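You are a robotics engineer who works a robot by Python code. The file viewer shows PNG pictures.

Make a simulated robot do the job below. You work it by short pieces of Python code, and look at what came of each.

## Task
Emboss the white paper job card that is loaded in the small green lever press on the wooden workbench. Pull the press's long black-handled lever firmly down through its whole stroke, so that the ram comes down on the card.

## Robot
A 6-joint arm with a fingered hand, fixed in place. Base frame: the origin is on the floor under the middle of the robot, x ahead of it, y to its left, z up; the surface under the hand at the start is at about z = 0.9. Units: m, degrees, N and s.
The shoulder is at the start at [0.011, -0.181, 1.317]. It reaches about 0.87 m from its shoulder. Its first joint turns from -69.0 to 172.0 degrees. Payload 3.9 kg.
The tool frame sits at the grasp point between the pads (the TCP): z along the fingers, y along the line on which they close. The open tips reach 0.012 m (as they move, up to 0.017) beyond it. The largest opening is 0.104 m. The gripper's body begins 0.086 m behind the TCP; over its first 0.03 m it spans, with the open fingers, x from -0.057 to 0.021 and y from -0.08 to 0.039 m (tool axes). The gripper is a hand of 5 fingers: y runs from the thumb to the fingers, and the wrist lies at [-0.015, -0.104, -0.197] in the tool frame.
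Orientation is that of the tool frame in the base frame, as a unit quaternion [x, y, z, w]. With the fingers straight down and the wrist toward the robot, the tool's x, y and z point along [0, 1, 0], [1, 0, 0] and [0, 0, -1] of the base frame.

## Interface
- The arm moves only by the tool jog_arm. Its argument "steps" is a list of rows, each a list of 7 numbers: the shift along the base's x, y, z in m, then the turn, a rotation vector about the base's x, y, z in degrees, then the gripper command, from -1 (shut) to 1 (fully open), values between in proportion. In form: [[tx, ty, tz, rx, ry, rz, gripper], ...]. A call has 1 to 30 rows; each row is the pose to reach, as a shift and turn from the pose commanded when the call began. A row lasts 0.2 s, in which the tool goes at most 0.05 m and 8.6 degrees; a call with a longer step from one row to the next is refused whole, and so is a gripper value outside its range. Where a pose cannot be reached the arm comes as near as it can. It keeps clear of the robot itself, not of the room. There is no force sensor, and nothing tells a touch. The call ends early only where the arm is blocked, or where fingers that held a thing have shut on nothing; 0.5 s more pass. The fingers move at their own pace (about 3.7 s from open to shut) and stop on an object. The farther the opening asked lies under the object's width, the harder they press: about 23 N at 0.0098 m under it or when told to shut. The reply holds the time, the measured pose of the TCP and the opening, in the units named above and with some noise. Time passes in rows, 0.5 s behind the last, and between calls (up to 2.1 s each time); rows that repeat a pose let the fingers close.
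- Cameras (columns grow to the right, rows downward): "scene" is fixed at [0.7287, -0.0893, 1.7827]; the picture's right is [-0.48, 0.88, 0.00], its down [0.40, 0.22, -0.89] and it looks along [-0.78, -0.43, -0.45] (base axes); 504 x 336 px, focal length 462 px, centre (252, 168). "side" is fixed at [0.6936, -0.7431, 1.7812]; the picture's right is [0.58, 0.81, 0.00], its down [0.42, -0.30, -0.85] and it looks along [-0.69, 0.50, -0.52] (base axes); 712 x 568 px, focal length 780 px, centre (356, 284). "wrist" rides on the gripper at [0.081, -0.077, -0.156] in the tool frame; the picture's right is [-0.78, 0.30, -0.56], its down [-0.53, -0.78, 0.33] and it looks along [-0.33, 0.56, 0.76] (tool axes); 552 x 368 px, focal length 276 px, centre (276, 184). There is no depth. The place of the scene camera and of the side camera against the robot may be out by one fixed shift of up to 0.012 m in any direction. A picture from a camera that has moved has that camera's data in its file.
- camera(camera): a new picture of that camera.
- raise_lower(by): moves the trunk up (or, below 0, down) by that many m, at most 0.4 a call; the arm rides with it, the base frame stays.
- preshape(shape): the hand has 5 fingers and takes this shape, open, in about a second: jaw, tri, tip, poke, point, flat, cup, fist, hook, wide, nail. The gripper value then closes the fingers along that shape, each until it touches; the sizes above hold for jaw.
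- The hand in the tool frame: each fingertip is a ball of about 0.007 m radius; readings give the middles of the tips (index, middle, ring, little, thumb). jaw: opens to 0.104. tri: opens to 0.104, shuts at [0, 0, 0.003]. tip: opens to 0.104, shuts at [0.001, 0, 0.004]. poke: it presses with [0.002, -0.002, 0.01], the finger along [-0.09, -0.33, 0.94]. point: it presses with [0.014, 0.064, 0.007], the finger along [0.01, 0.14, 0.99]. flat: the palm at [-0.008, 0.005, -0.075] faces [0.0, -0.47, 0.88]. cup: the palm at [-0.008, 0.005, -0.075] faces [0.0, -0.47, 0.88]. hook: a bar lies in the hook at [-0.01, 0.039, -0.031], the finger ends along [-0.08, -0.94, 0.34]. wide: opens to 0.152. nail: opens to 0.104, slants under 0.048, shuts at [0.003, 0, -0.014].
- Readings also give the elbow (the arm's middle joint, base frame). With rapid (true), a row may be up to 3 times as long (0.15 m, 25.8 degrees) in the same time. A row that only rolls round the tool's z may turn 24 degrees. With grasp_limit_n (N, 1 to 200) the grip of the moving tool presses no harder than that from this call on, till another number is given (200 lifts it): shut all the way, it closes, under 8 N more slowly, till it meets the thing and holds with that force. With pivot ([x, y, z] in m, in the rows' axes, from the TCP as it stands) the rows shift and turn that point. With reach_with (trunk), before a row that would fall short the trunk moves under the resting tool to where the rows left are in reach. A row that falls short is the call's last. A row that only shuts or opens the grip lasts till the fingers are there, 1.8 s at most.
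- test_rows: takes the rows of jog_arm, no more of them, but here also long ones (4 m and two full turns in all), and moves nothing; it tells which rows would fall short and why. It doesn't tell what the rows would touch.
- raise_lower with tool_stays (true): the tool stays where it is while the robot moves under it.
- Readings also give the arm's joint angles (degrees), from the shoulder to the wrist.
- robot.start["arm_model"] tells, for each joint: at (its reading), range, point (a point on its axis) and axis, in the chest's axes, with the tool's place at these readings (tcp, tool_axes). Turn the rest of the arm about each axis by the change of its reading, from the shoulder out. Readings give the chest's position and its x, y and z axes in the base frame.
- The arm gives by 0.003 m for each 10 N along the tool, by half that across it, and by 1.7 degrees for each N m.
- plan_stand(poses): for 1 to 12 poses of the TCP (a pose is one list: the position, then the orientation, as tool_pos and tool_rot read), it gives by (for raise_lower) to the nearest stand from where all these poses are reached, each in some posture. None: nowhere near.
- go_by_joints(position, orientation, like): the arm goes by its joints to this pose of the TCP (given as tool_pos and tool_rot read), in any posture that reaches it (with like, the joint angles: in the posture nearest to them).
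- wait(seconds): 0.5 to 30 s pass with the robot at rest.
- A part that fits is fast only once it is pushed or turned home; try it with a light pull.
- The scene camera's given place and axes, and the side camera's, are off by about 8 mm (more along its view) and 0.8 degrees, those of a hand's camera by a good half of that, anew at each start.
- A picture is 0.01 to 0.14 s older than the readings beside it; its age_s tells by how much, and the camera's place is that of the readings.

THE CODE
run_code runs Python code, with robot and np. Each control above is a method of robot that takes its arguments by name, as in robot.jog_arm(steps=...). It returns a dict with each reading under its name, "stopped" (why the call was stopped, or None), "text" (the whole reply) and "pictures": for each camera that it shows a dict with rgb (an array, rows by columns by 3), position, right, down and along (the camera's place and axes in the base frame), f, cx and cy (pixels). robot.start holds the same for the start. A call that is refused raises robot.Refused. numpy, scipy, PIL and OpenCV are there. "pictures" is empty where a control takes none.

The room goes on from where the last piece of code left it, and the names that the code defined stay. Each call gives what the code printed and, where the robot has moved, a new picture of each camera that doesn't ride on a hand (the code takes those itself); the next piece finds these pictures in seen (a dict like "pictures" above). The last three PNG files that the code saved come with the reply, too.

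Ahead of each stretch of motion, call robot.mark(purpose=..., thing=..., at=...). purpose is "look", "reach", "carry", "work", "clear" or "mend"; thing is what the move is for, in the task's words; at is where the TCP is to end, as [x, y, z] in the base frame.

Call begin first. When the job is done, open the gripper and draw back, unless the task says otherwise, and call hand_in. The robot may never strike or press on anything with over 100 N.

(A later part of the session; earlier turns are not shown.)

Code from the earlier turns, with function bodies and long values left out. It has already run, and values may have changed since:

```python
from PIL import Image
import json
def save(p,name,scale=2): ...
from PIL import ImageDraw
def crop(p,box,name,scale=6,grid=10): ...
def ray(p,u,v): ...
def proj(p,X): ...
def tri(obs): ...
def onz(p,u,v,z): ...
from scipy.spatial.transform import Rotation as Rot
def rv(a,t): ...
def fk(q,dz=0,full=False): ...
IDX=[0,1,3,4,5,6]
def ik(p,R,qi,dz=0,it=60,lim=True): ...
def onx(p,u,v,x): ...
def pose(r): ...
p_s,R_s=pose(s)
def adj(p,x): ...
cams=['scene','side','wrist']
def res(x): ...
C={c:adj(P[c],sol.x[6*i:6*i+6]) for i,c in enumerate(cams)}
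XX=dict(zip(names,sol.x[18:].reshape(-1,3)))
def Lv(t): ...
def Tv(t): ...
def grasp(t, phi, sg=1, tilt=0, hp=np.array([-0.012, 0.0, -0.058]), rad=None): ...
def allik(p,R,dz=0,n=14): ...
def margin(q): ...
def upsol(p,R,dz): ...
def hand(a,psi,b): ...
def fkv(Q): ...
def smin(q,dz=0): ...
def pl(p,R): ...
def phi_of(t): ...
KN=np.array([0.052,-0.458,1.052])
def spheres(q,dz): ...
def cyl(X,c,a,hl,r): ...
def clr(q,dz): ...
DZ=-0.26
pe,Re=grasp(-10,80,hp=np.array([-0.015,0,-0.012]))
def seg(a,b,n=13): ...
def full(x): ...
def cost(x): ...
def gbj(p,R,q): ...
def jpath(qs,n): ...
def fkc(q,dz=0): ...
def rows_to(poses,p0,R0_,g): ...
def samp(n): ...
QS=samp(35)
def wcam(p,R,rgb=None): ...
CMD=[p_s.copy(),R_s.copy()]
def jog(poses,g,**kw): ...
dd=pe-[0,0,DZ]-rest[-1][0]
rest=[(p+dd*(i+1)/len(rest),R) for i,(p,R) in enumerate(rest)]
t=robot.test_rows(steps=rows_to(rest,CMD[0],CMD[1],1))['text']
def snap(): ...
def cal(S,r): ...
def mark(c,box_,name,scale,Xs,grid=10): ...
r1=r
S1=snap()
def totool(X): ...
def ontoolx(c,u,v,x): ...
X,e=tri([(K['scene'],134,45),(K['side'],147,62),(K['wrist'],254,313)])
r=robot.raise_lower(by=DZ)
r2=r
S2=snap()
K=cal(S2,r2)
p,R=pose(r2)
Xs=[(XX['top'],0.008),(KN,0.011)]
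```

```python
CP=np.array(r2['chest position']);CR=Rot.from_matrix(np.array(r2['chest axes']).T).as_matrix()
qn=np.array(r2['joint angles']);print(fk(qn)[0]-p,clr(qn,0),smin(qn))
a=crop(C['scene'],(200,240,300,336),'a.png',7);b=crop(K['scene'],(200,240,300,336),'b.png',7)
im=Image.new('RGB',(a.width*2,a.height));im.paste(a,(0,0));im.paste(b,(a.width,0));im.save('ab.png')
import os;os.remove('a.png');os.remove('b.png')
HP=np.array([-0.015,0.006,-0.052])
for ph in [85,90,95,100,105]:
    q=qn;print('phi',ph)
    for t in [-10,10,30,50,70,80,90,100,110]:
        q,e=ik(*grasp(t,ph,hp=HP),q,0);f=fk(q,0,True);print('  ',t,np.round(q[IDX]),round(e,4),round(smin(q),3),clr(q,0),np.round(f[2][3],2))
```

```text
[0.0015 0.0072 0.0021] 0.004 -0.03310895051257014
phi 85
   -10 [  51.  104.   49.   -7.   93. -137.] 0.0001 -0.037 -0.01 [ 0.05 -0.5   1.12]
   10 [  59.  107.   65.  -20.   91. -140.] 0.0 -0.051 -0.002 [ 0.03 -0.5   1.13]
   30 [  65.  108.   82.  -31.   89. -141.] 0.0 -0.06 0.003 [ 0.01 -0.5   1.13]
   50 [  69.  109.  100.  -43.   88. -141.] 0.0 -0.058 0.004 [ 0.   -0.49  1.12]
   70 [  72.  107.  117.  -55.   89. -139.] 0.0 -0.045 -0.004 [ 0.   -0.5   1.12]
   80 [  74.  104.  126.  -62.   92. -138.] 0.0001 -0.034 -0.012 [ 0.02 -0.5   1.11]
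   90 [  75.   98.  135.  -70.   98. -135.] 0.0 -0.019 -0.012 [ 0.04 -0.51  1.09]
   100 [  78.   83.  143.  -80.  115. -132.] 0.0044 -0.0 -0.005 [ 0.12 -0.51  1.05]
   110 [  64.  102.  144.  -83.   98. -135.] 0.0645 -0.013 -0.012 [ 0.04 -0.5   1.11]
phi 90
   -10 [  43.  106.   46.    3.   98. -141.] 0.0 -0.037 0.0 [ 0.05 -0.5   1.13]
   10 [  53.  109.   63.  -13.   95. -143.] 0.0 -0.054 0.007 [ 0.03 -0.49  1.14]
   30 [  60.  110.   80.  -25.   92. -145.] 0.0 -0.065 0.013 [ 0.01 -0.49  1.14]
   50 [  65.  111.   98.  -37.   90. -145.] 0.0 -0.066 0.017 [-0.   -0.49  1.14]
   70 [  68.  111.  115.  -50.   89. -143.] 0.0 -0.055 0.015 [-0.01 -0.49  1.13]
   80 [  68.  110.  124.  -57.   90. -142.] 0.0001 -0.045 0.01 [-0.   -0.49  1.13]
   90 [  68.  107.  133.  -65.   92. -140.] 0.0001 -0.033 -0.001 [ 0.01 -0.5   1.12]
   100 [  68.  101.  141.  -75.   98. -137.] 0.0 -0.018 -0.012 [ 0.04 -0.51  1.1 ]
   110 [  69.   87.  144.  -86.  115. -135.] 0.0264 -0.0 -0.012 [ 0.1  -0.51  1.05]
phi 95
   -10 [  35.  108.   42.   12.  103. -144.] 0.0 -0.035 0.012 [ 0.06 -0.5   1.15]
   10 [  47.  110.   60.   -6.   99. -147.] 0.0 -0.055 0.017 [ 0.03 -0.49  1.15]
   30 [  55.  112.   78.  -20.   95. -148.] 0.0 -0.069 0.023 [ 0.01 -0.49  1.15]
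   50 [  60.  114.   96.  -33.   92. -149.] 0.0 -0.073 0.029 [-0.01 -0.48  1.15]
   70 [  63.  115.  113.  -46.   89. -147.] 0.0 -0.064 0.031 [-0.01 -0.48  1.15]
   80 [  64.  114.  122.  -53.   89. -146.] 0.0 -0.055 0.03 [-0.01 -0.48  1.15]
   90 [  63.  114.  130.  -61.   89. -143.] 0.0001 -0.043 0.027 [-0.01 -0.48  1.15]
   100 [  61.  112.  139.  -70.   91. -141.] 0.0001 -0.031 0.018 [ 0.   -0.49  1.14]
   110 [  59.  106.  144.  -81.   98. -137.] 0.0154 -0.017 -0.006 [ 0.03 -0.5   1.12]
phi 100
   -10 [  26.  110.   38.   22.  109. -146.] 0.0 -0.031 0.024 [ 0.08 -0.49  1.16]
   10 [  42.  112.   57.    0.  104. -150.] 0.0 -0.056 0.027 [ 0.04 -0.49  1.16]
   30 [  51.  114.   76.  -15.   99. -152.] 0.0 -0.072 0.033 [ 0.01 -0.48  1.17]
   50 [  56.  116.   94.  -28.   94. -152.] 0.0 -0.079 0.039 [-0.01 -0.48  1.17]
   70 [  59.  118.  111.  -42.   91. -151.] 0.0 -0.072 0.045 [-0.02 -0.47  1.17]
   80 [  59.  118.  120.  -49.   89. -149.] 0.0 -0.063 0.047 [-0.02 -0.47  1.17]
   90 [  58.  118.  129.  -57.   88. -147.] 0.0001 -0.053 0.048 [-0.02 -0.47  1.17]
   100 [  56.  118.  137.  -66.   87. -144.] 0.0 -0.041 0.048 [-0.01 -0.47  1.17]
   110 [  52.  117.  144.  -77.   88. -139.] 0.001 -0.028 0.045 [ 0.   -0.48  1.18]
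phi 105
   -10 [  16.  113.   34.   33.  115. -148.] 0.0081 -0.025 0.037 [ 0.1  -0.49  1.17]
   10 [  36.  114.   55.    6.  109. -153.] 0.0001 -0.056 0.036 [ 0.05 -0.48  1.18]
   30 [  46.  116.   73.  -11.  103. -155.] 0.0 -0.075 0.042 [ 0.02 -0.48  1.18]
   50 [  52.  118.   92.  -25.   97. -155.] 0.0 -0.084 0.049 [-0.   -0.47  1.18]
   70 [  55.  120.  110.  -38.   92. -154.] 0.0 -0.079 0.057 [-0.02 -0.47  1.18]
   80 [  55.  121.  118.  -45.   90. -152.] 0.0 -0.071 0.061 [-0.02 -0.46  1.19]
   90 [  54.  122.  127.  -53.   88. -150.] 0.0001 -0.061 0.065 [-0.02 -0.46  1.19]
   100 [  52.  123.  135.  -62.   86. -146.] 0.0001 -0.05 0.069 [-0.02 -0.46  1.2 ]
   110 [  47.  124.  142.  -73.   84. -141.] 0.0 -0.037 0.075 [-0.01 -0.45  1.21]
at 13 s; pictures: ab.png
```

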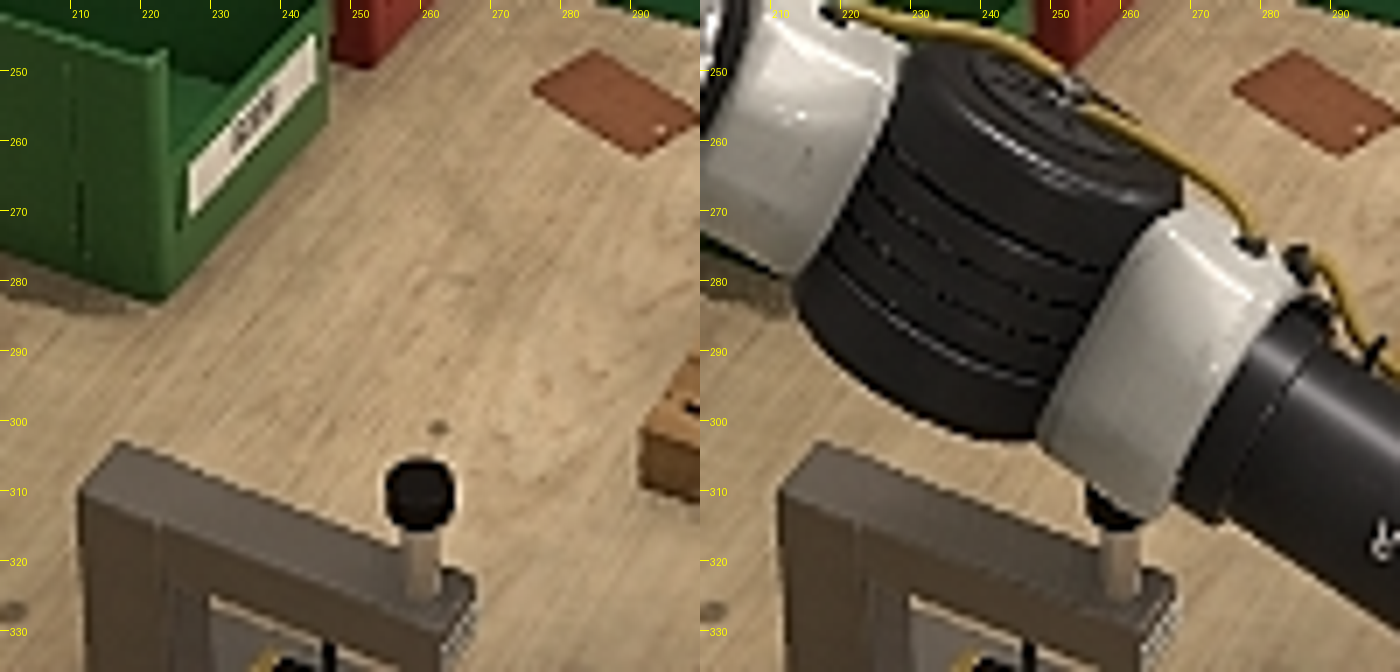

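```python
p2,R2=pose(r2);f=fk(qn,0,True);OFF=f[0]-p2;ROFF=f[1]@R2.T
print('elbow model-read',f[2][3]-r2['elbow'],np.degrees(Rot.from_matrix(ROFF).as_rotvec()))
def ikc(p,R,q): return ik(p+OFF,ROFF@R,q,0,it=100)
Xt,e=tri([(C['scene'],129,204),(C['side'],203.5,400),(C['wrist'],347.5,338.5),(K['wrist'],248,214)]);print('top',Xt,e)
H=np.array([0.2712,-0.522,1.119]);RAD=0.25
HP=np.array([-0.015,0.005,-0.054])
hp0=R2.T@(H+RAD*Lv(-10)-p2);print('handle in tool',hp0)
PH=100
def approach(n=8):
    out=[]
    for u in np.linspace(0,1,n+1)[1:]:
        w=u**0.8
        out.append(grasp(-10,80+(PH-80)*w,hp=hp0+(HP-hp0)*u))
    return out
q=qn
for P_ in approach()+[grasp(t,PH,hp=HP) for t in [-5,0,10,20,40,60,80,90,100,105,110]]:
    q,e=ikc(*P_,q);print(np.round(q[IDX]),round(e,4),round(smin(q),3),clr(q,0),np.round(fk(q,0,True)[2][3],3))
CMD=[p2.copy(),R2.copy()]
print(robot.test_rows(steps=rows_to(approach()+[grasp(t,PH,hp=HP) for t in [0,10,20,30,40,50,60,70,75,80,85,90,95,100,105,110,115]],*CMD,0))['text'])
```

```text
elbow model-read [-0.0004 -0.0013 -0.0009] [-0.2202  0.0327  0.156 ]
top [ 0.2708 -0.5714  1.4047] [array([-0.5,  0.4]), array([-0.2,  0.8]), array([-0.6,  0.7]), array([-2.2, -0. ])]
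handle in tool [-0.0145 -0.002  -0.0142]
[  37.  108.   38.    4.   99. -143.] 0.0 -0.032 0.011 [ 0.058 -0.495  1.147]
[  34.  109.   38.    8.  101. -144.] 0.0 -0.032 0.014 [ 0.062 -0.494  1.15 ]
[  32.  109.   38.   11.  102. -145.] 0.0 -0.032 0.017 [ 0.065 -0.494  1.152]
[  31.  110.   39.   14.  103. -145.] 0.0 -0.032 0.019 [ 0.067 -0.493  1.154]
[  30.  110.   39.   16.  104. -146.] 0.0 -0.032 0.02 [ 0.069 -0.492  1.156]
[  29.  110.   40.   17.  105. -146.] 0.0 -0.033 0.021 [ 0.07  -0.492  1.157]
[  29.  110.   41.   19.  106. -146.] 0.0 -0.034 0.022 [ 0.071 -0.492  1.158]
[  28.  110.   41.   20.  107. -146.] 0.0 -0.034 0.023 [ 0.071 -0.491  1.158]
[  33.  111.   46.   15.  106. -147.] 0.0 -0.041 0.024 [ 0.061 -0.49   1.161]
[  36.  112.   50.   10.  105. -148.] 0.0 -0.047 0.025 [ 0.052 -0.489  1.163]
[  42.  113.   59.    1.  102. -150.] 0.0001 -0.058 0.029 [ 0.036 -0.486  1.167]
[  47.  114.   68.   -7.  100. -151.] 0.0001 -0.067 0.033 [ 0.023 -0.483  1.169]
[  53.  117.   86.  -20.   95. -152.] 0.0 -0.079 0.042 [-0.    -0.477  1.173]
[  57.  119.  104.  -33.   90. -152.] 0.0 -0.08 0.052 [-0.018 -0.47   1.178]
[  57.  122.  121.  -47.   85. -150.] 0.0 -0.068 0.063 [-0.028 -0.463  1.186]
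[  56.  123.  129.  -55.   83. -148.] 0.0001 -0.058 0.068 [-0.029 -0.459  1.192]
[  53.  124.  137.  -64.   81. -144.] 0.0 -0.047 0.074 [-0.025 -0.454  1.202]
[  51.  125.  141.  -69.   80. -142.] 0.0 -0.041 0.078 [-0.021 -0.452  1.208]
[  48.  126.  144.  -74.   79. -139.] 0.0062 -0.035 0.082 [-0.015 -0.449  1.217]
would fall short: row 24, 25 (row 24: joint 3 at its end (1 is at the shoulder); short by 0.005 m and 1.0 degrees; the last pose is in reach with the trunk moved by -0.05 m; with reach_with the robot looks for a place from which the rows are in reach)
fingertips at the last pose, as now bent (base frame): [[0.312, -0.304, 0.944], [0.313, -0.32, 0.951], [0.314, -0.334, 0.961], [0.316, -0.339, 0.985], [0.198, -0.3, 0.967]]
at 13 s; pictures: scene, side
```

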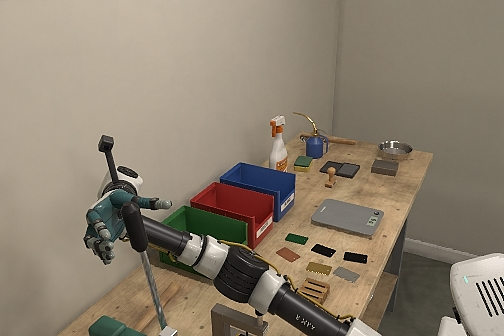

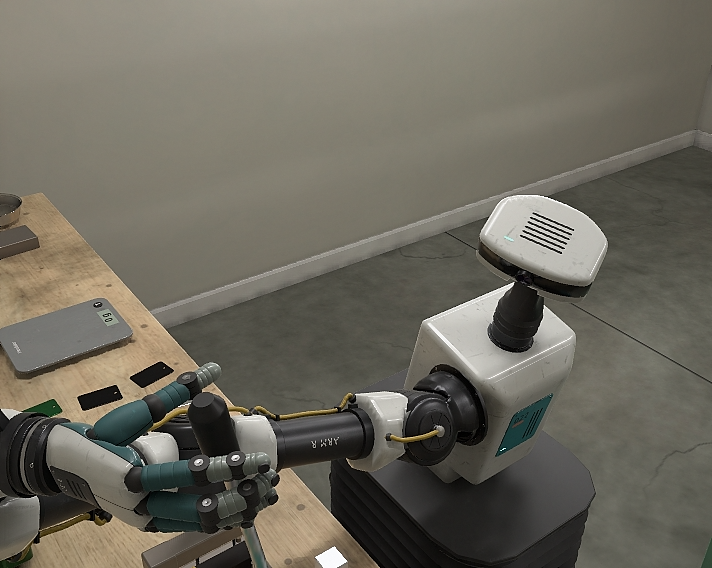

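```python
import re
def cmdpos(r,R):
    t=robot.test_rows(steps=[[0,0,0,0,0,0,1]])['text'];ft=np.array(json.loads(t[t.index('[['):t.rindex(']]')+2]))
    return (ft-np.array(r['fingertips'])@R.T).mean(0)
pc=cmdpos(r2,Re);print(pc,p2,pe)
CMD=[pc,Re.copy()]
A=approach(8)
robot.mark(purpose='reach',thing="the press's black-handled lever",at=[float(v) for v in A[-1][0]])
r=jog(A+[A[-1]],list(np.linspace(0.9,0.15,8))+[-1],grasp_limit_n=18);print(r['text'])
r3=r;S3=snap();K=cal(S3,r3);p,R=pose(r3)
Xs=[(Xt,0.008),(KN,0.011)]
mark(K['wrist'],(150,100,450,368),'c.png',4,Xs,20)
mark(K['scene'],(50,130,300,336),'a.png',5,Xs,20)
mark(K['side'],(0,330,360,568),'b.png',4,Xs,20)
```

```text
[ 0.2749 -0.5547  1.3813] [ 0.2757 -0.5546  1.3819] [ 0.2731 -0.5559  1.3801]
stopped None | err [ 0.0026 -0.0002 -0.0012] [0.18 0.13 0.09] | q [28.0, 110.2, 0.0, 41.3, 20.6, 107.3, -145.9] | open 0.0 chest [0.0328, -0.0047, 1.0496]
clock: 17.3
tool_pos: [0.2595, -0.5167, 1.3879]
tool_rot: [-0.405, -0.499, -0.5, 0.581]
opening: 0.0
shape: jaw
fingertips: [[0.0054, 0.0039, 0.0036], [-0.0113, 0.0042, 0.0022], [-0.0272, 0.0016, 0.0006], [-0.042, 0.0095, -0.0124], [-0.0002, -0.0032, 0.0013]]
joint angles: [28.0, 110.2, 0.0, 41.3, 20.6, 107.3, -145.9]
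elbow: [0.0681, -0.4918, 1.1569]
joints allow a turn about the tool's z of: [0.0, -40.0]
trunk travel left (down, up): [-0.159, 0.298]
chest position: [0.0328, -0.0047, 1.0496]
chest axes: [[0.9729, 0.0012, -0.2311], [-0.0001, 1.0, 0.0047], [0.2311, -0.0045, 0.9729]]
at 17 s; pictures: scene, side, c.png, a.png, b.png
```

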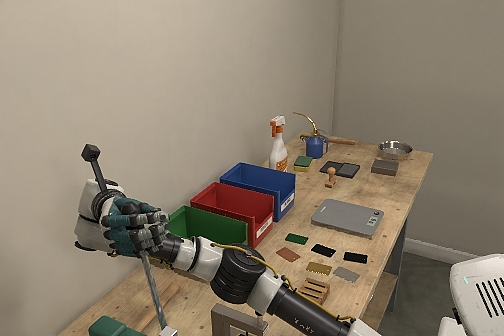

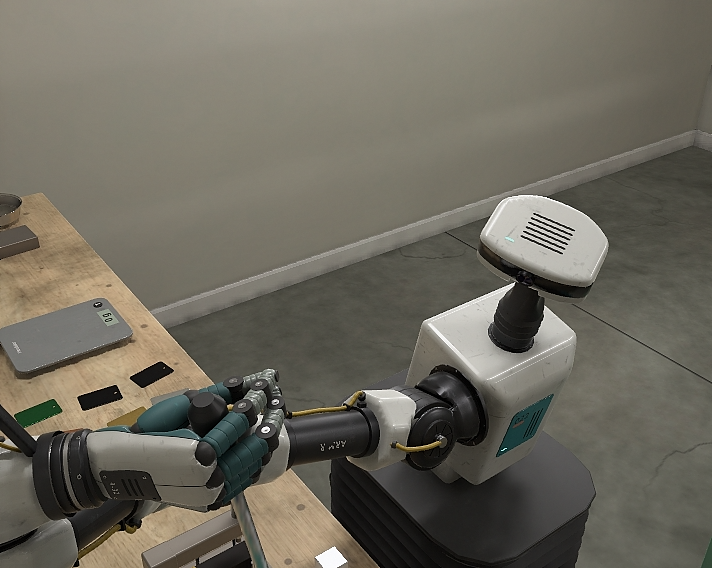

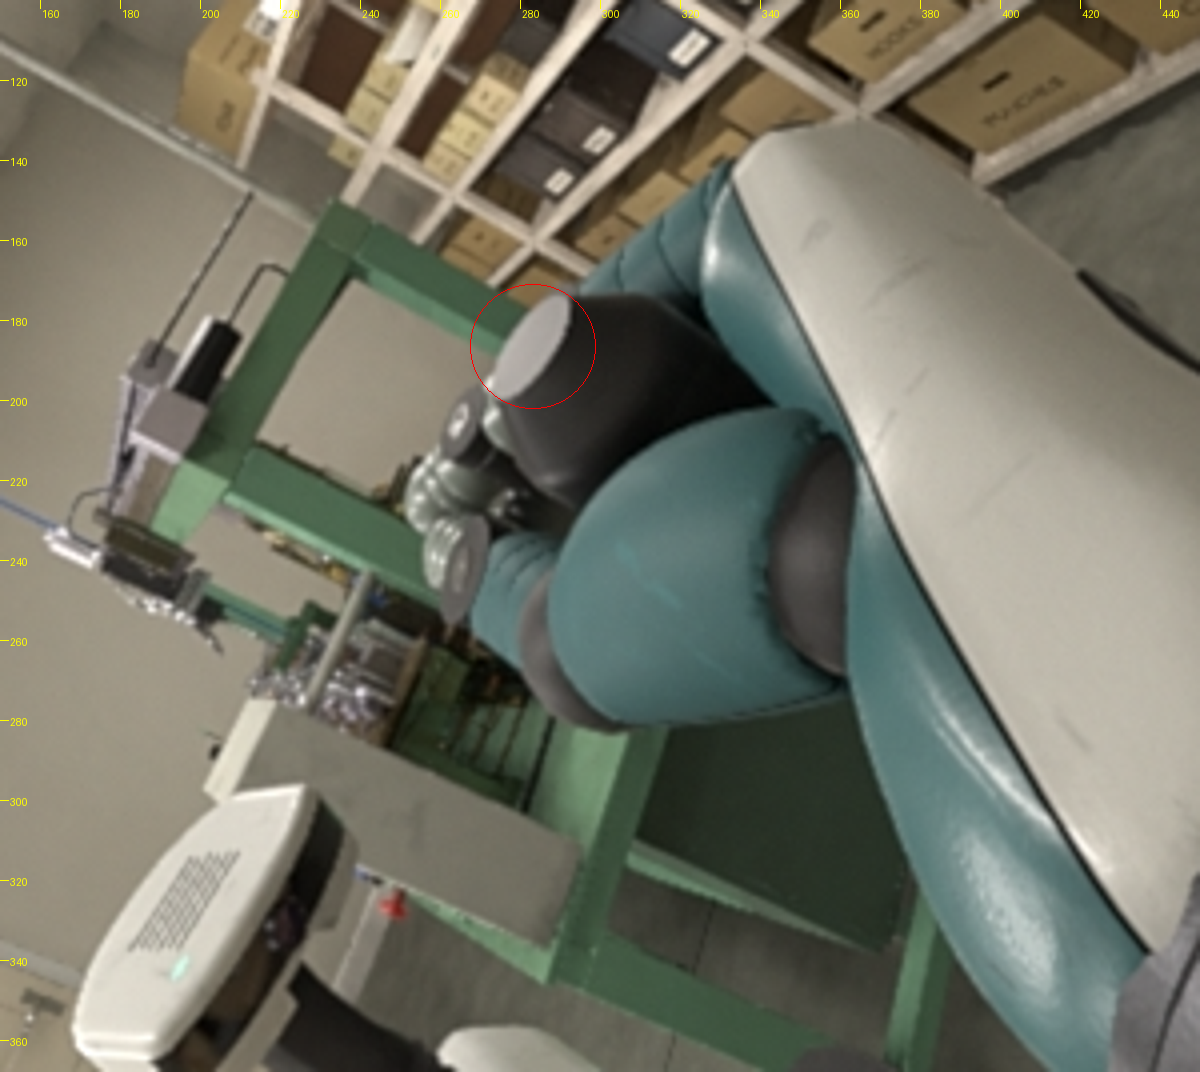

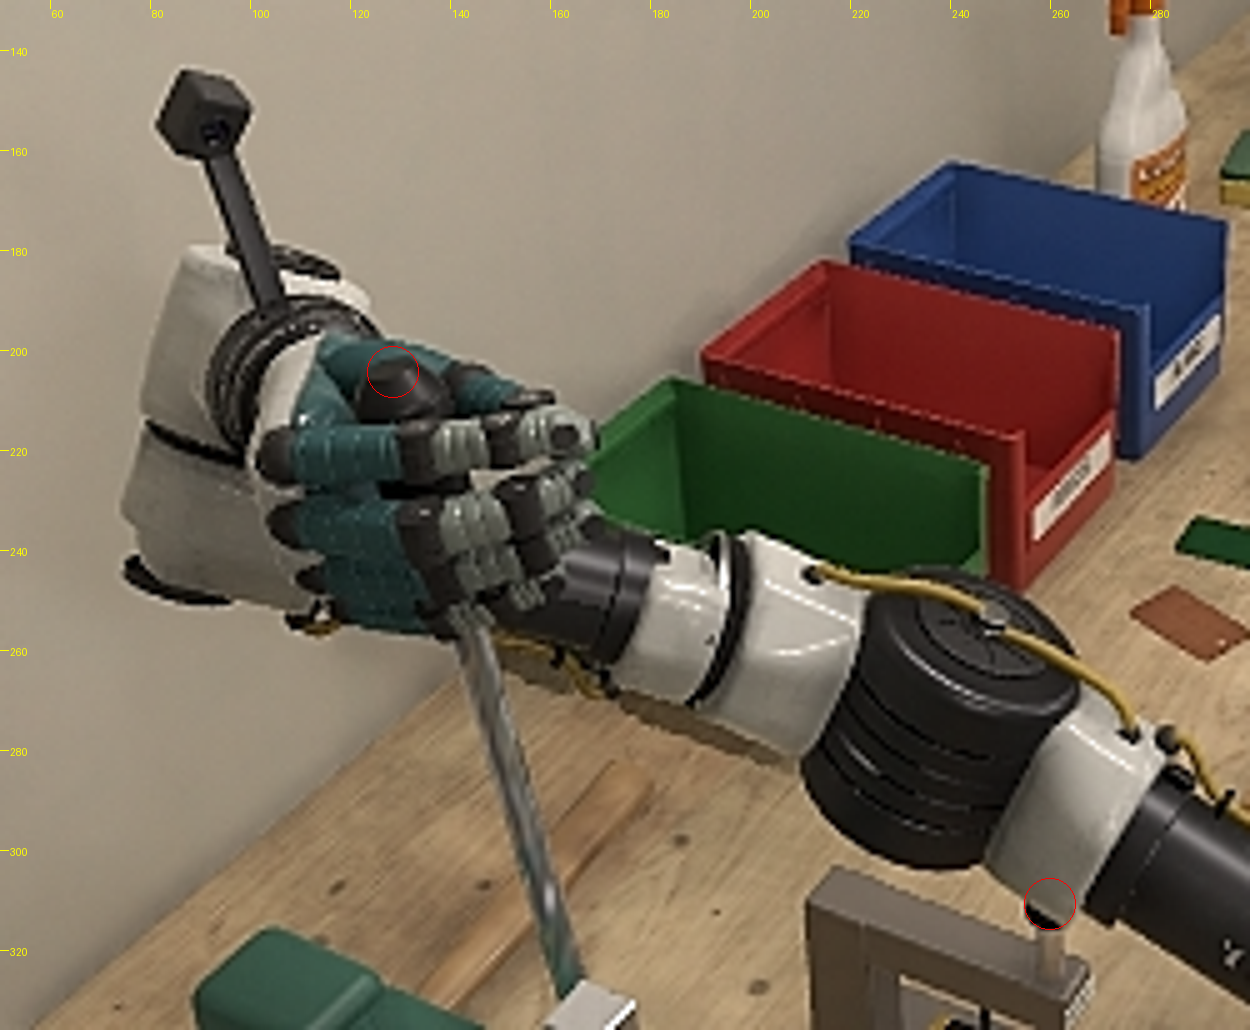

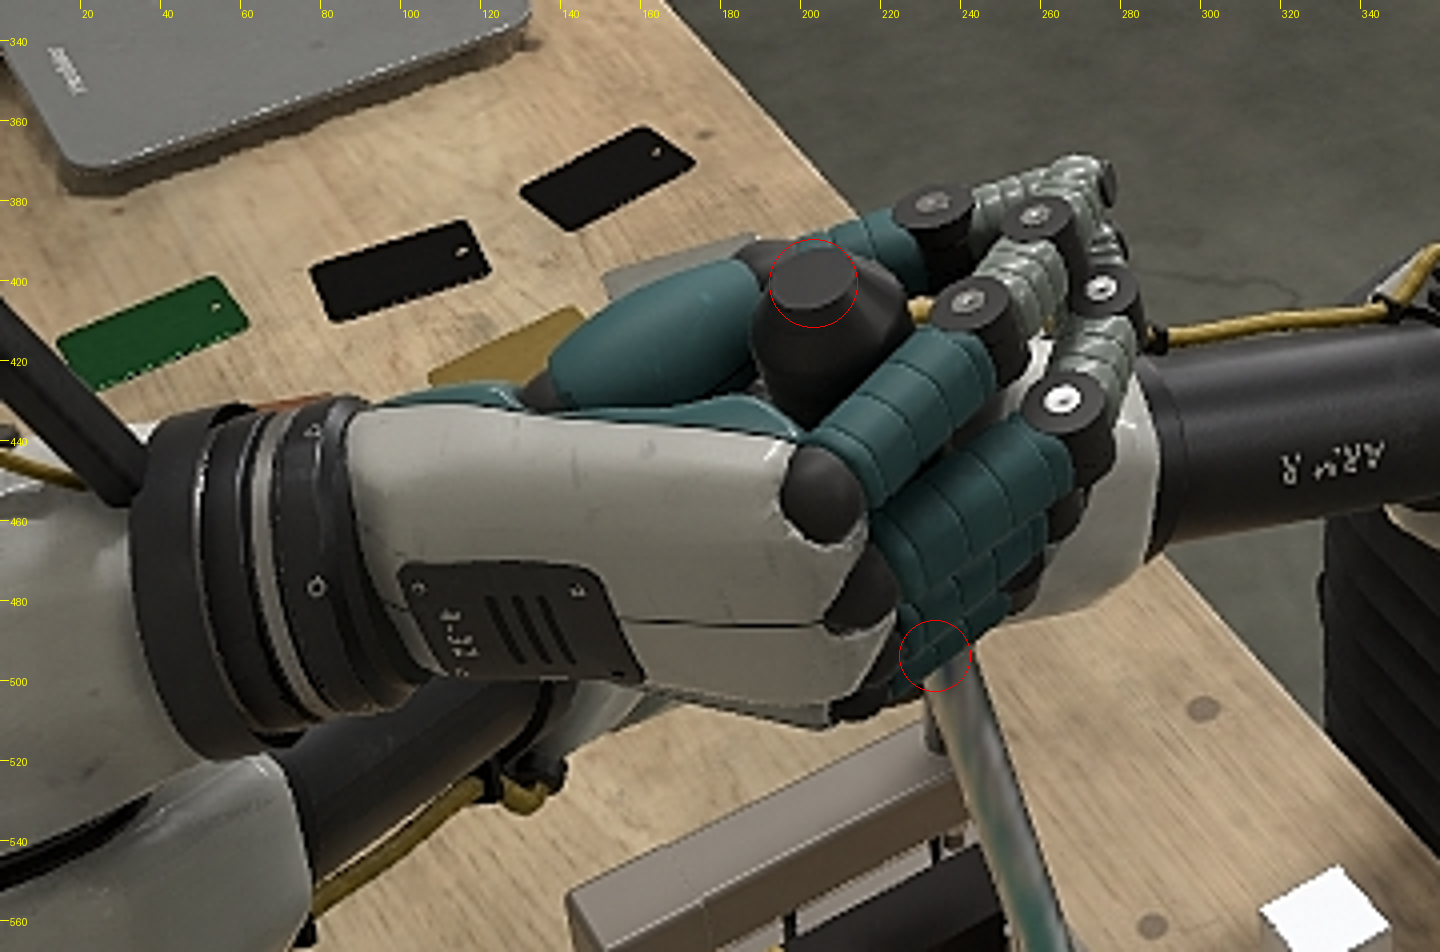

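```python
pc=cmdpos(r3,CMD[1]);print('cmd',pc,CMD[0],'meas',pose(r3)[0])
for t in [40,50,60,70,80,90,100]:
    c=wcam(*grasp(t,PH,hp=HP));print(t,np.round(c['position'],2),np.round(proj(c,[0.311,-0.487,0.98])),np.round(proj(C['side'],H+0.29*Lv(t))))
H[0]+=0.001
A=[grasp(t,PH,hp=HP) for t in [-8,-4,1,7,13,19,25,31,36,40]]
robot.mark(purpose='work',thing="the press's black-handled lever",at=[float(v) for v in A[-1][0]])
r=jog(A,-1);print(r['text'])
def look(r,t):
    global K
    S=snap();K=cal(S,r);p,R=pose(r)
    Xs=[(H+0.2897*Lv(t),0.008)]+[(H+k*Lv(t),0.006) for k in (0.05,0.1,0.15,0.19)]
    mark(K['wrist'],(0,0,552,368),'c.png',3,Xs[:1]+[([0.311,-0.487,0.98],0.002)],20)
    mark(K['side'],(240,300,600,568),'b.png',4,Xs,20)
    return K
r4=r;K4=look(r,40)
```

```text
cmd [ 0.2567 -0.5165  1.3893] [ 0.2569 -0.5165  1.3891] meas [ 0.2595 -0.5167  1.3879]
40 [ 0.21 -0.39  1.46] [460. 319.] [443. 360.]
50 [ 0.21 -0.34  1.43] [442. 311.] [468. 377.]
60 [ 0.21 -0.28  1.39] [426. 303.] [486. 399.]
70 [ 0.21 -0.24  1.35] [412. 296.] [496. 426.]
80 [ 0.21 -0.21  1.29] [401. 289.] [500. 455.]
90 [ 0.21 -0.18  1.24] [392. 282.] [498. 486.]
100 [ 0.21 -0.16  1.18] [385. 275.] [490. 518.]
stopped None | err [-0.0003  0.0005 -0.0022] [ 0.01 -0.11  0.12] | q [53.4, 116.1, 0.0, 86.4, -21.0, 94.7, -152.0] | open 0.0 chest [0.0319, -0.0046, 1.0487]
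clock: 19.8
tool_pos: [0.2576, -0.3111, 1.2862]
tool_rot: [0.611, 0.665, 0.242, -0.353]
opening: 0.0
shape: jaw
fingertips: [[0.008, 0.0011, 0.0021], [-0.0108, 0.005, 0.0023], [-0.0266, -0.0007, 0.0013], [-0.0427, 0.0062, -0.0129], [-0.0021, 0.0015, -0.0014]]
joint angles: [53.4, 116.1, 0.0, 86.4, -21.0, 94.7, -152.0]
elbow: [-0.001, -0.4766, 1.1719]
joints allow a turn about the tool's z of: [50.0, -30.0]
trunk travel left (down, up): [-0.159, 0.298]
chest position: [0.0319, -0.0046, 1.0487]
chest axes: [[0.9732, 0.0011, -0.2301], [0.0, 1.0, 0.0047], [0.2301, -0.0045, 0.9732]]
at 20 s; pictures: scene, side, c.png, b.png
```

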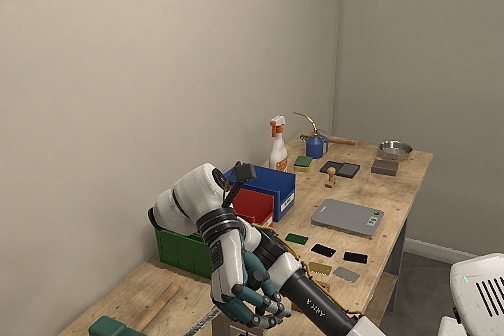

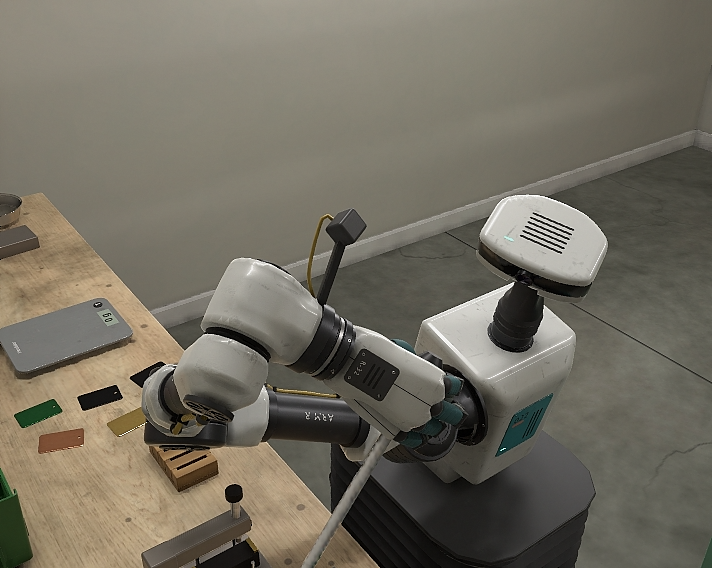

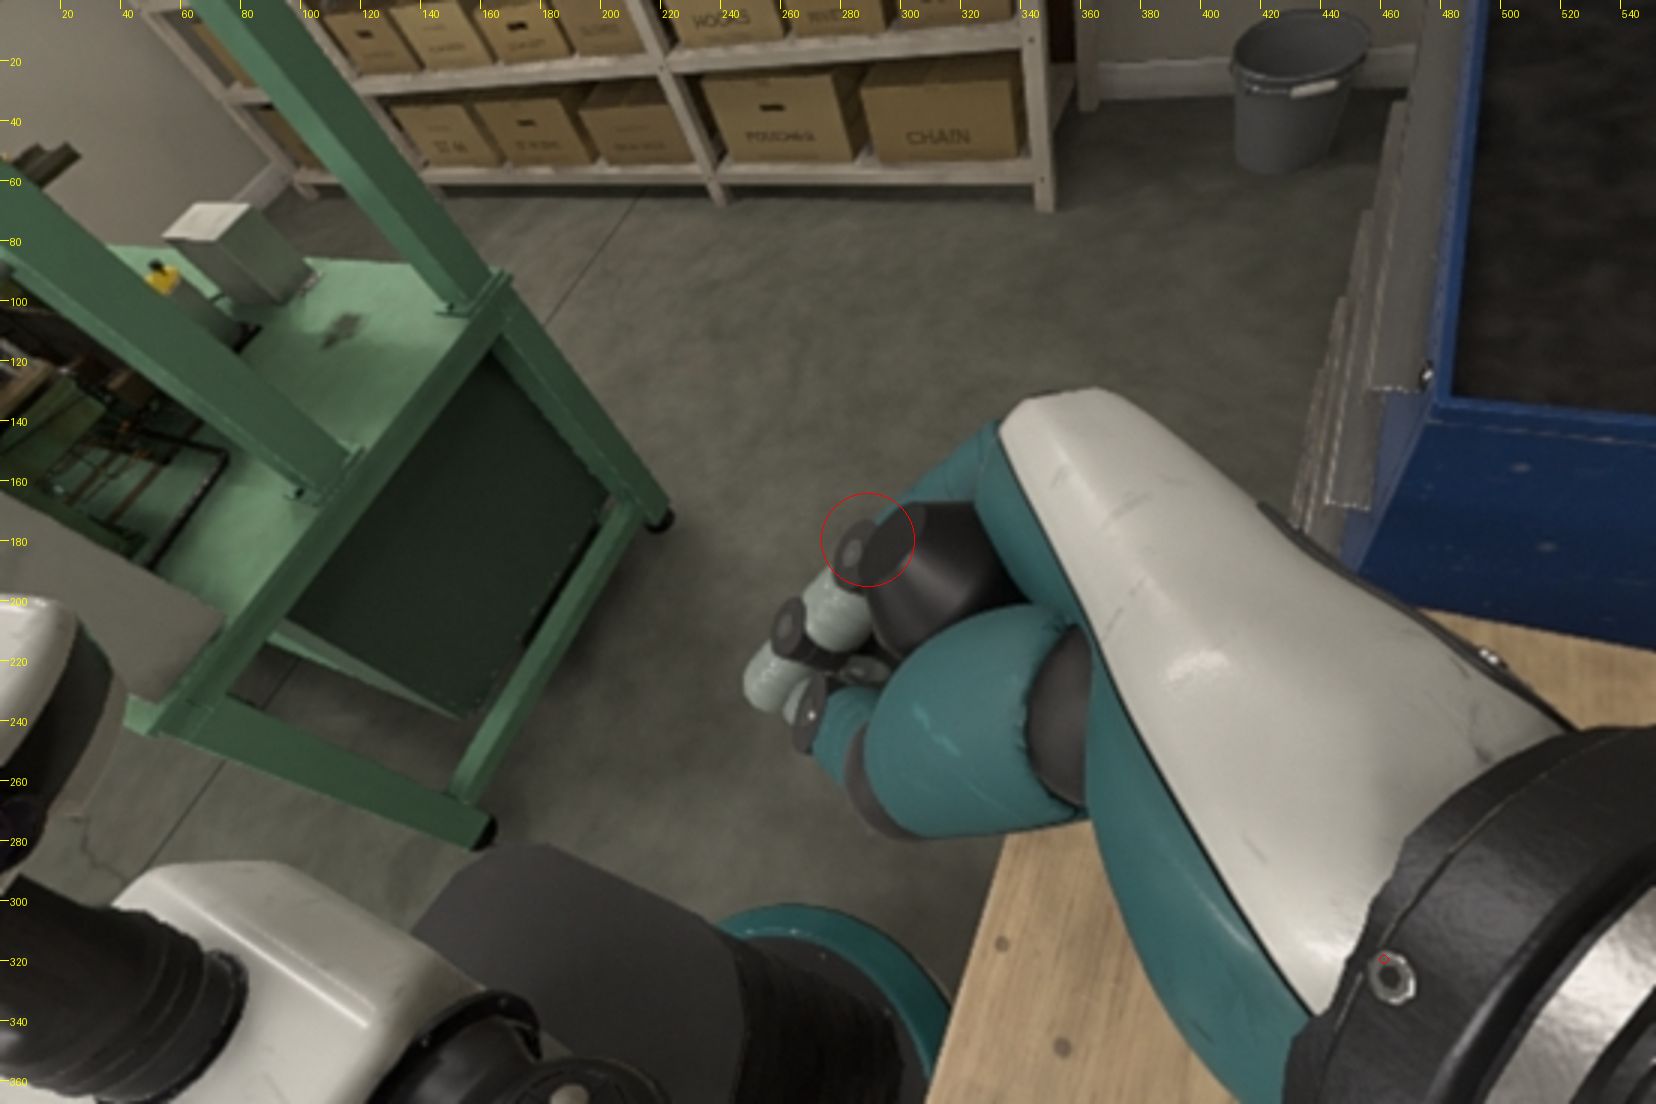

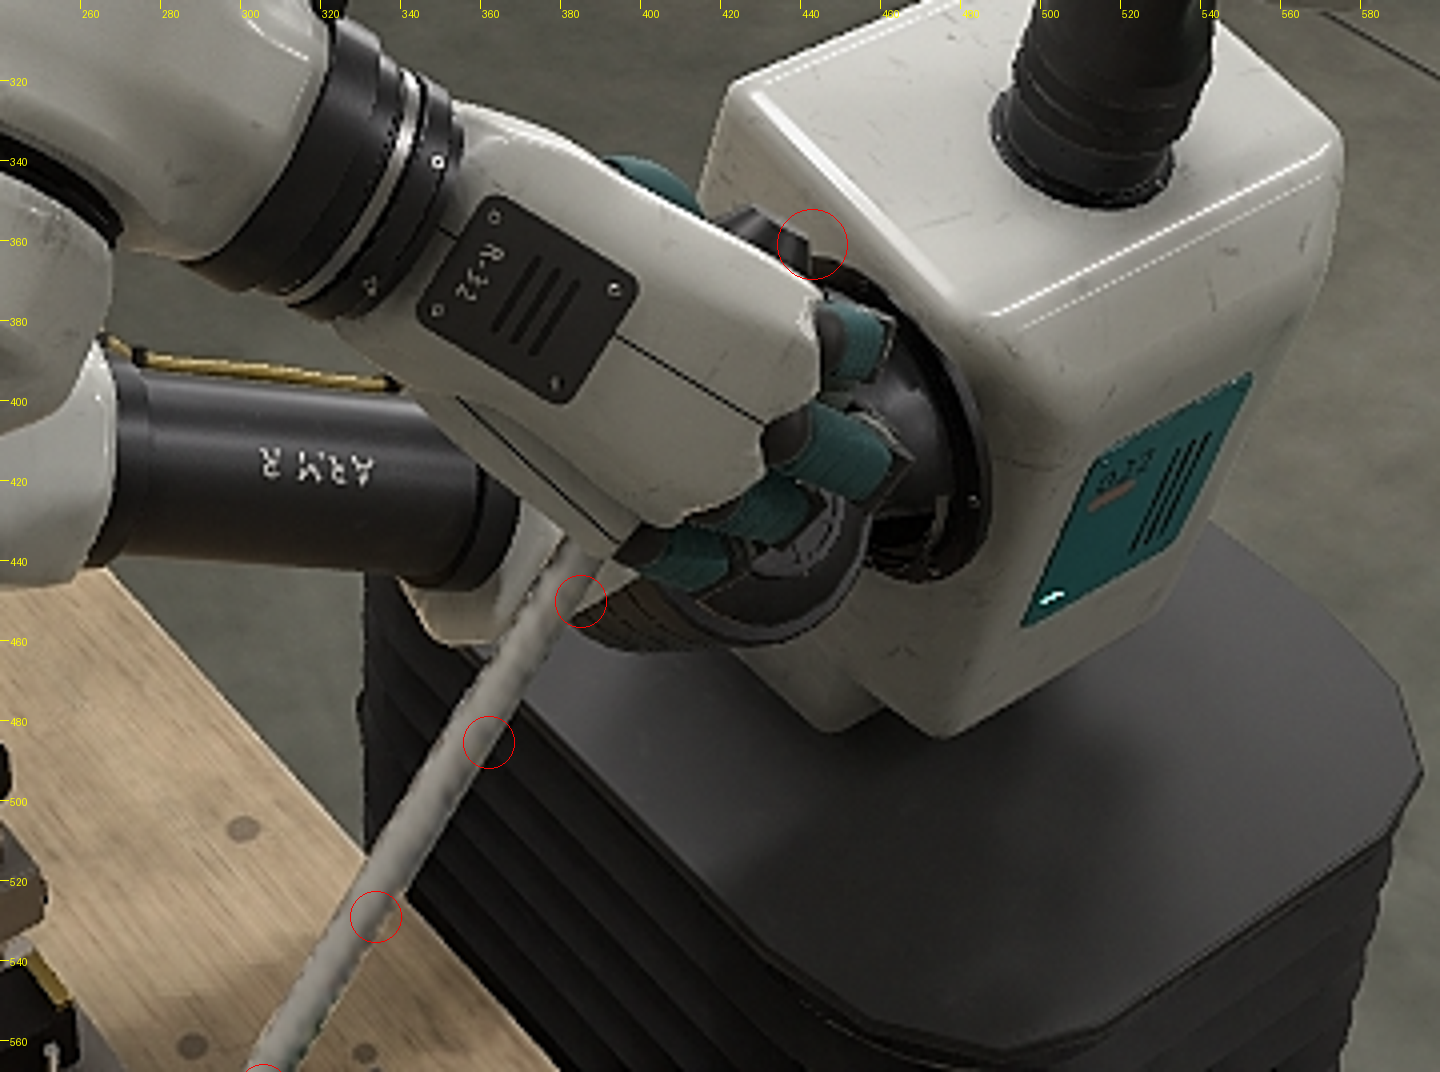

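```python
x=0.2712
def line(c,a,b): A_,B_=onx(c,*a,x),onx(c,*b,x);d=B_-A_;return A_,d/np.linalg.norm(d)
l1=line(C['side'],(261.5,566),(203.5,400));l2=line(C['side'],(308.3,566),(384,440))
print([np.degrees(np.arctan2(l[1][1],l[1][2])) for l in (l1,l2)])
k=np.linalg.lstsq(np.c_[l1[1],-l2[1]],l2[0]-l1[0],rcond=None)[0];print('hub',l1[0]+k[0]*l1[1])
T4=onx(K4['wrist'],297.5,180.5,x);print(T4,tri([(K4['wrist'],297.5,180.5),(C['side'],439.5,363)]))
print(np.linalg.norm(T4-H),np.linalg.norm(Xt-H),np.degrees(np.arctan2((T4-H)[1],(T4-H)[2])))
for z in [1.2,1.19,1.18,1.17,1.16]: print(z,proj(C['side'],[0.3002,-0.4763,z]))
mark(K4['scene'],(160,240,310,336),'a.png',8,[(H+k*Lv(39),0.006) for k in (0.1,0.15,0.19,0.2897)],10)
```

```text
[np.float64(-9.918653059724088), np.float64(36.78650419919096)]
hub [ 0.2712 -0.5209  1.1169]
[ 0.2712 -0.3415  1.3439] (array([ 0.2727, -0.3404,  1.3411]), [array([0.3, 0.2]), array([ 0.2, -0.1])])
0.2884135732897052 0.2899658146083493 38.75620241121804
1.2 [334.2886 555.3211]
1.19 [334.3076 562.7164]
1.18 [334.3264 570.0038]
1.17 [334.3449 577.1856]
1.16 [334.3631 584.2641]
at 20 s; pictures: a.png
```

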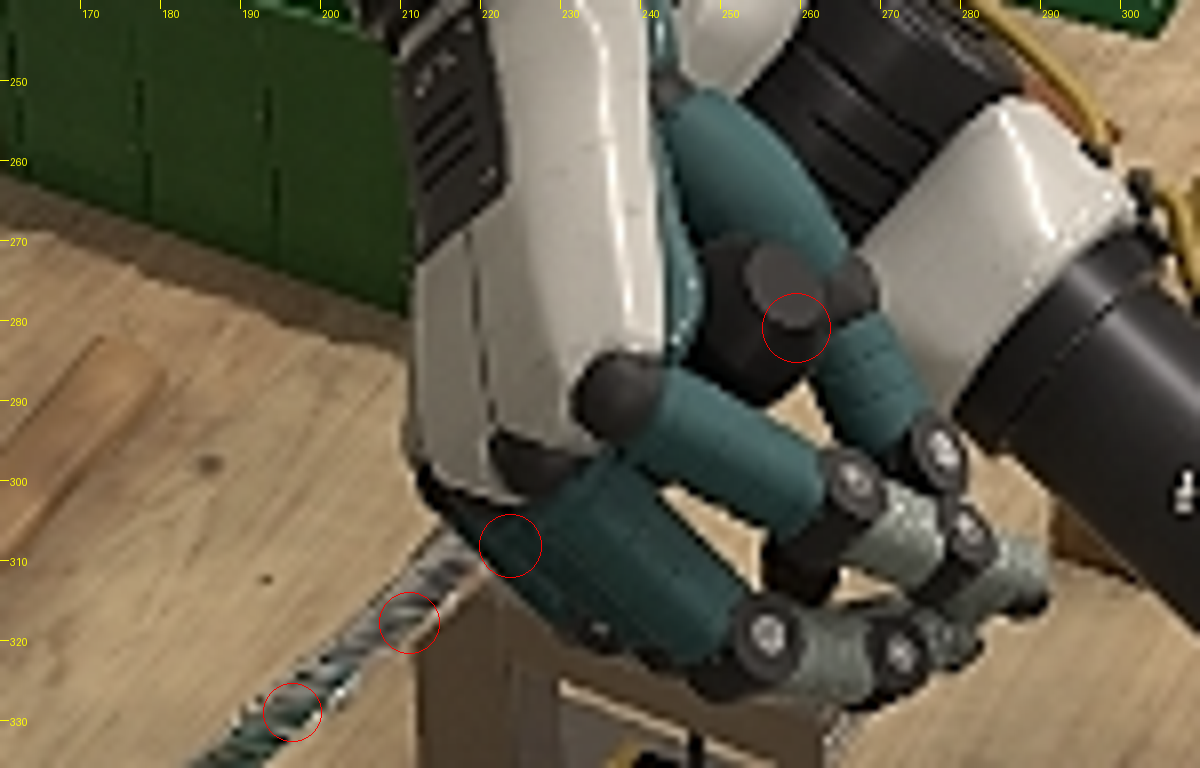

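```python
TH=40
def lag(r,t):
    p,R=pose(r);e=(p+R@HP)-(CMD[0]+CMD[1]@HP)
    print('theta',t,'lag mm %.1f radial %.1f x %.1f'%(-1e3*e@Tv(t),1e3*e@Lv(t),1e3*e[0]));return -e@Tv(t)
def pull(to,n=2):
    global TH
    A=[grasp(t,PH,hp=HP) for t in np.linspace(TH,to,n+1)[1:]]
    robot.mark(purpose='work',thing="the press's black-handled lever",at=[float(v) for v in A[-1][0]])
    r=jog(A,-1);TH=to;return r,lag(r,to)
def look(r,t):
    global K
    S=snap();K=cal(S,r)
    Xs=[(H+0.289*Lv(t),0.008)]+[(H+k*Lv(t),0.006) for k in (0.1,0.15,0.19)]
    mark(K['wrist'],(200,120,480,368),'c.png',3,Xs[:1]+[([0.311,-0.487,0.98],0.002)],20)
    mark(K['side'],(280,320,560,568),'b.png',3,Xs,20)
    a,b=Image.open('c.png'),Image.open('b.png');im=Image.new('RGB',(a.width+b.width,a.height));im.paste(a,(0,0));im.paste(b,(a.width,0));im.save('ab.png');os.remove('c.png');os.remove('b.png')
    return K
lag(r4,40)
r,l=pull(45);K5=look(r,TH-1.2)
```

```text
theta 40 lag mm -1.8 radial -1.3 x -0.2
stopped None | err [ 0.0001  0.0012 -0.002 ] [ 0.11 -0.25  0.22] | q [54.6, 116.6, 0.0, 90.8, -24.2, 93.4, -152.0] | open 0.0 chest [0.032, -0.0046, 1.0487]
theta 45 lag mm -2.3 radial -0.6 x 0.2
at 21 s; pictures: scene, side, ab.png
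```

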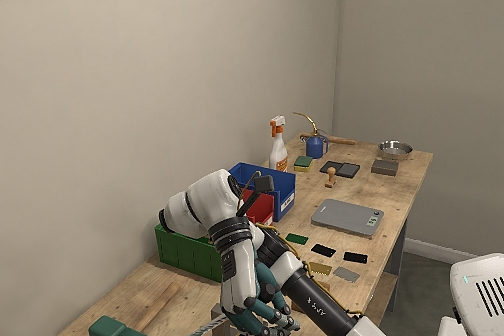

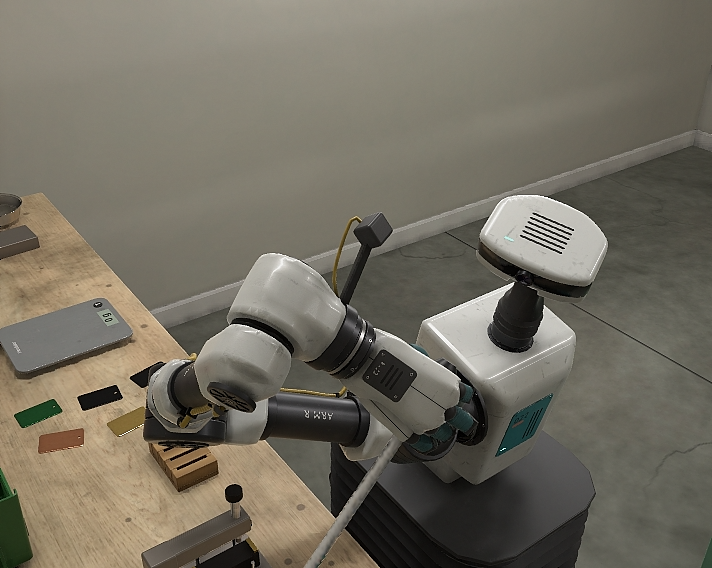

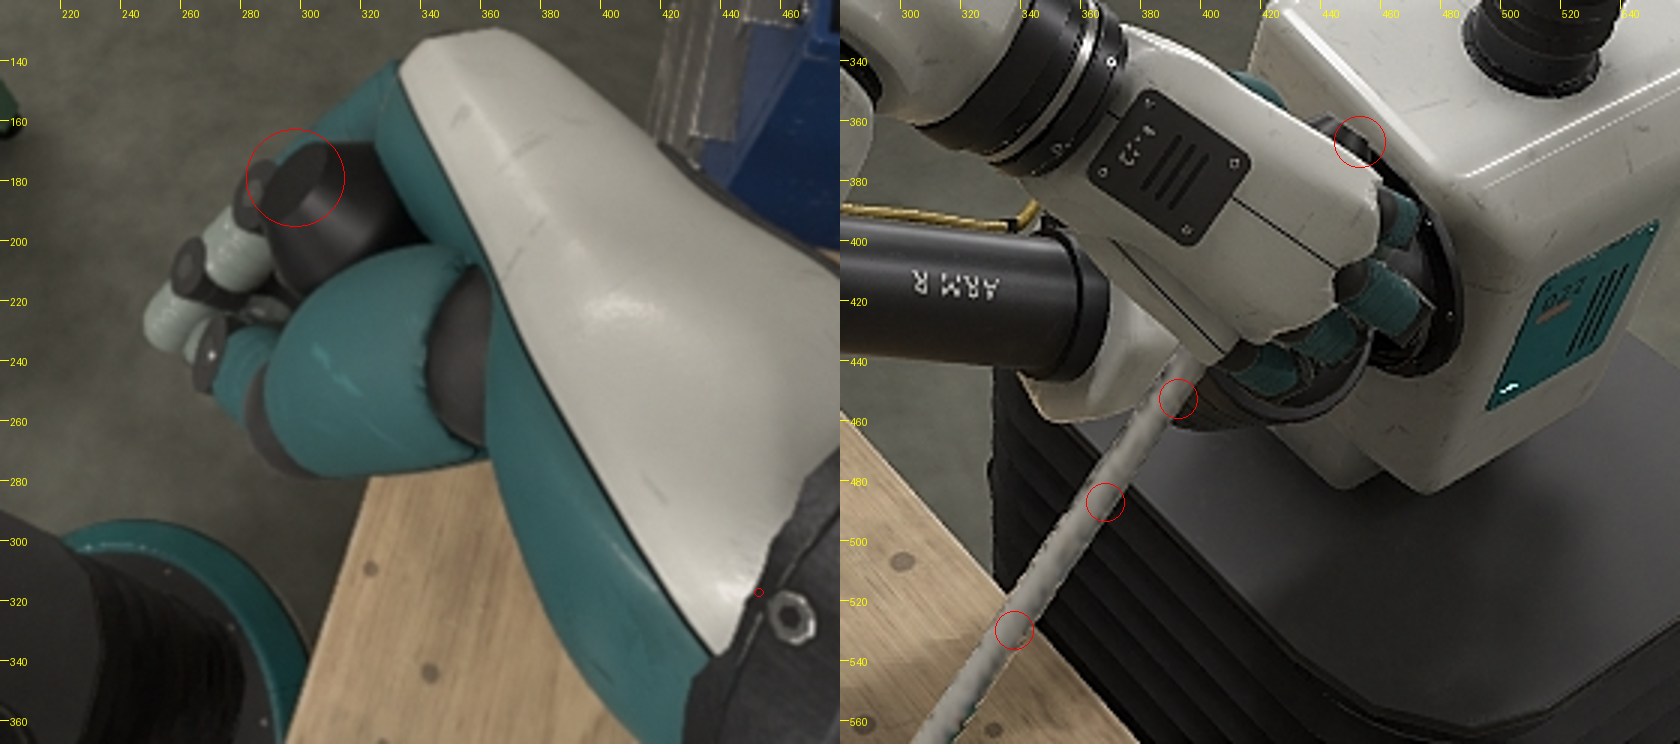

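```python
from scipy.ndimage import map_coordinates
def rodang(rgb,t0_):
    g=np.asarray(rgb).astype(float).mean(2);ts=np.arange(t0_-12,t0_+6,0.1);sc_=[]
    for t in ts:
        def val(offs):
            U=np.array([proj(C['side'],H+k*Lv(t)) for k in np.linspace(0.125,0.17,10)])
            d=U[-1]-U[0];n=np.array([-d[1],d[0]])/np.linalg.norm(d)
            V=np.concatenate([U+n*o for o in offs]);return np.minimum(map_coordinates(g,[V[:,1]-0.5,V[:,0]-0.5],order=1,mode='nearest'),100).mean()
        sc_.append(val(np.linspace(-6,6,9))-val([-10,-8,8,10]))
    return float(ts[int(np.argmax(sc_))])
a0=rodang(K4['side']['rgb'],40);a1=rodang(K5['side']['rgb'],45);print(a0,a1)
prev_l,prev_a=l,TH-a1
while TH<90:
    r,l=pull(TH+5)
    a=rodang(robot.camera(camera='side')['pictures']['side']['rgb'],TH);print('   rod',round(a,1))
    if r['stopped'] or l>prev_l+0.0012 or l>0.001 or TH-a>prev_a+0.9: break
    prev_l,prev_a=l,TH-a
K6=look(r,TH-1.2)
```

```text
37.10000000000013 41.90000000000013
stopped None | err [ 0.0002  0.0011 -0.0017] [ 0.28 -0.22 -0.03] | q [55.6, 117.2, 0.0, 95.3, -27.4, 92.3, -151.8] | open 0.0 chest [0.0318, -0.0045, 1.0487]
theta 50 lag mm -2.0 radial -0.5 x 0.1
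   rod 46.9
stopped None | err [-0.0004  0.     -0.0007] [ 0.16 -0.44  0.18] | q [56.4, 118.0, 0.0, 99.6, -30.4, 91.2, -152.0] | open 0.0 chest [0.0321, -0.0047, 1.0487]
theta 55 lag mm -0.6 radial -0.5 x -0.5
   rod 51.6
at 22 s; pictures: scene, side, ab.png
```

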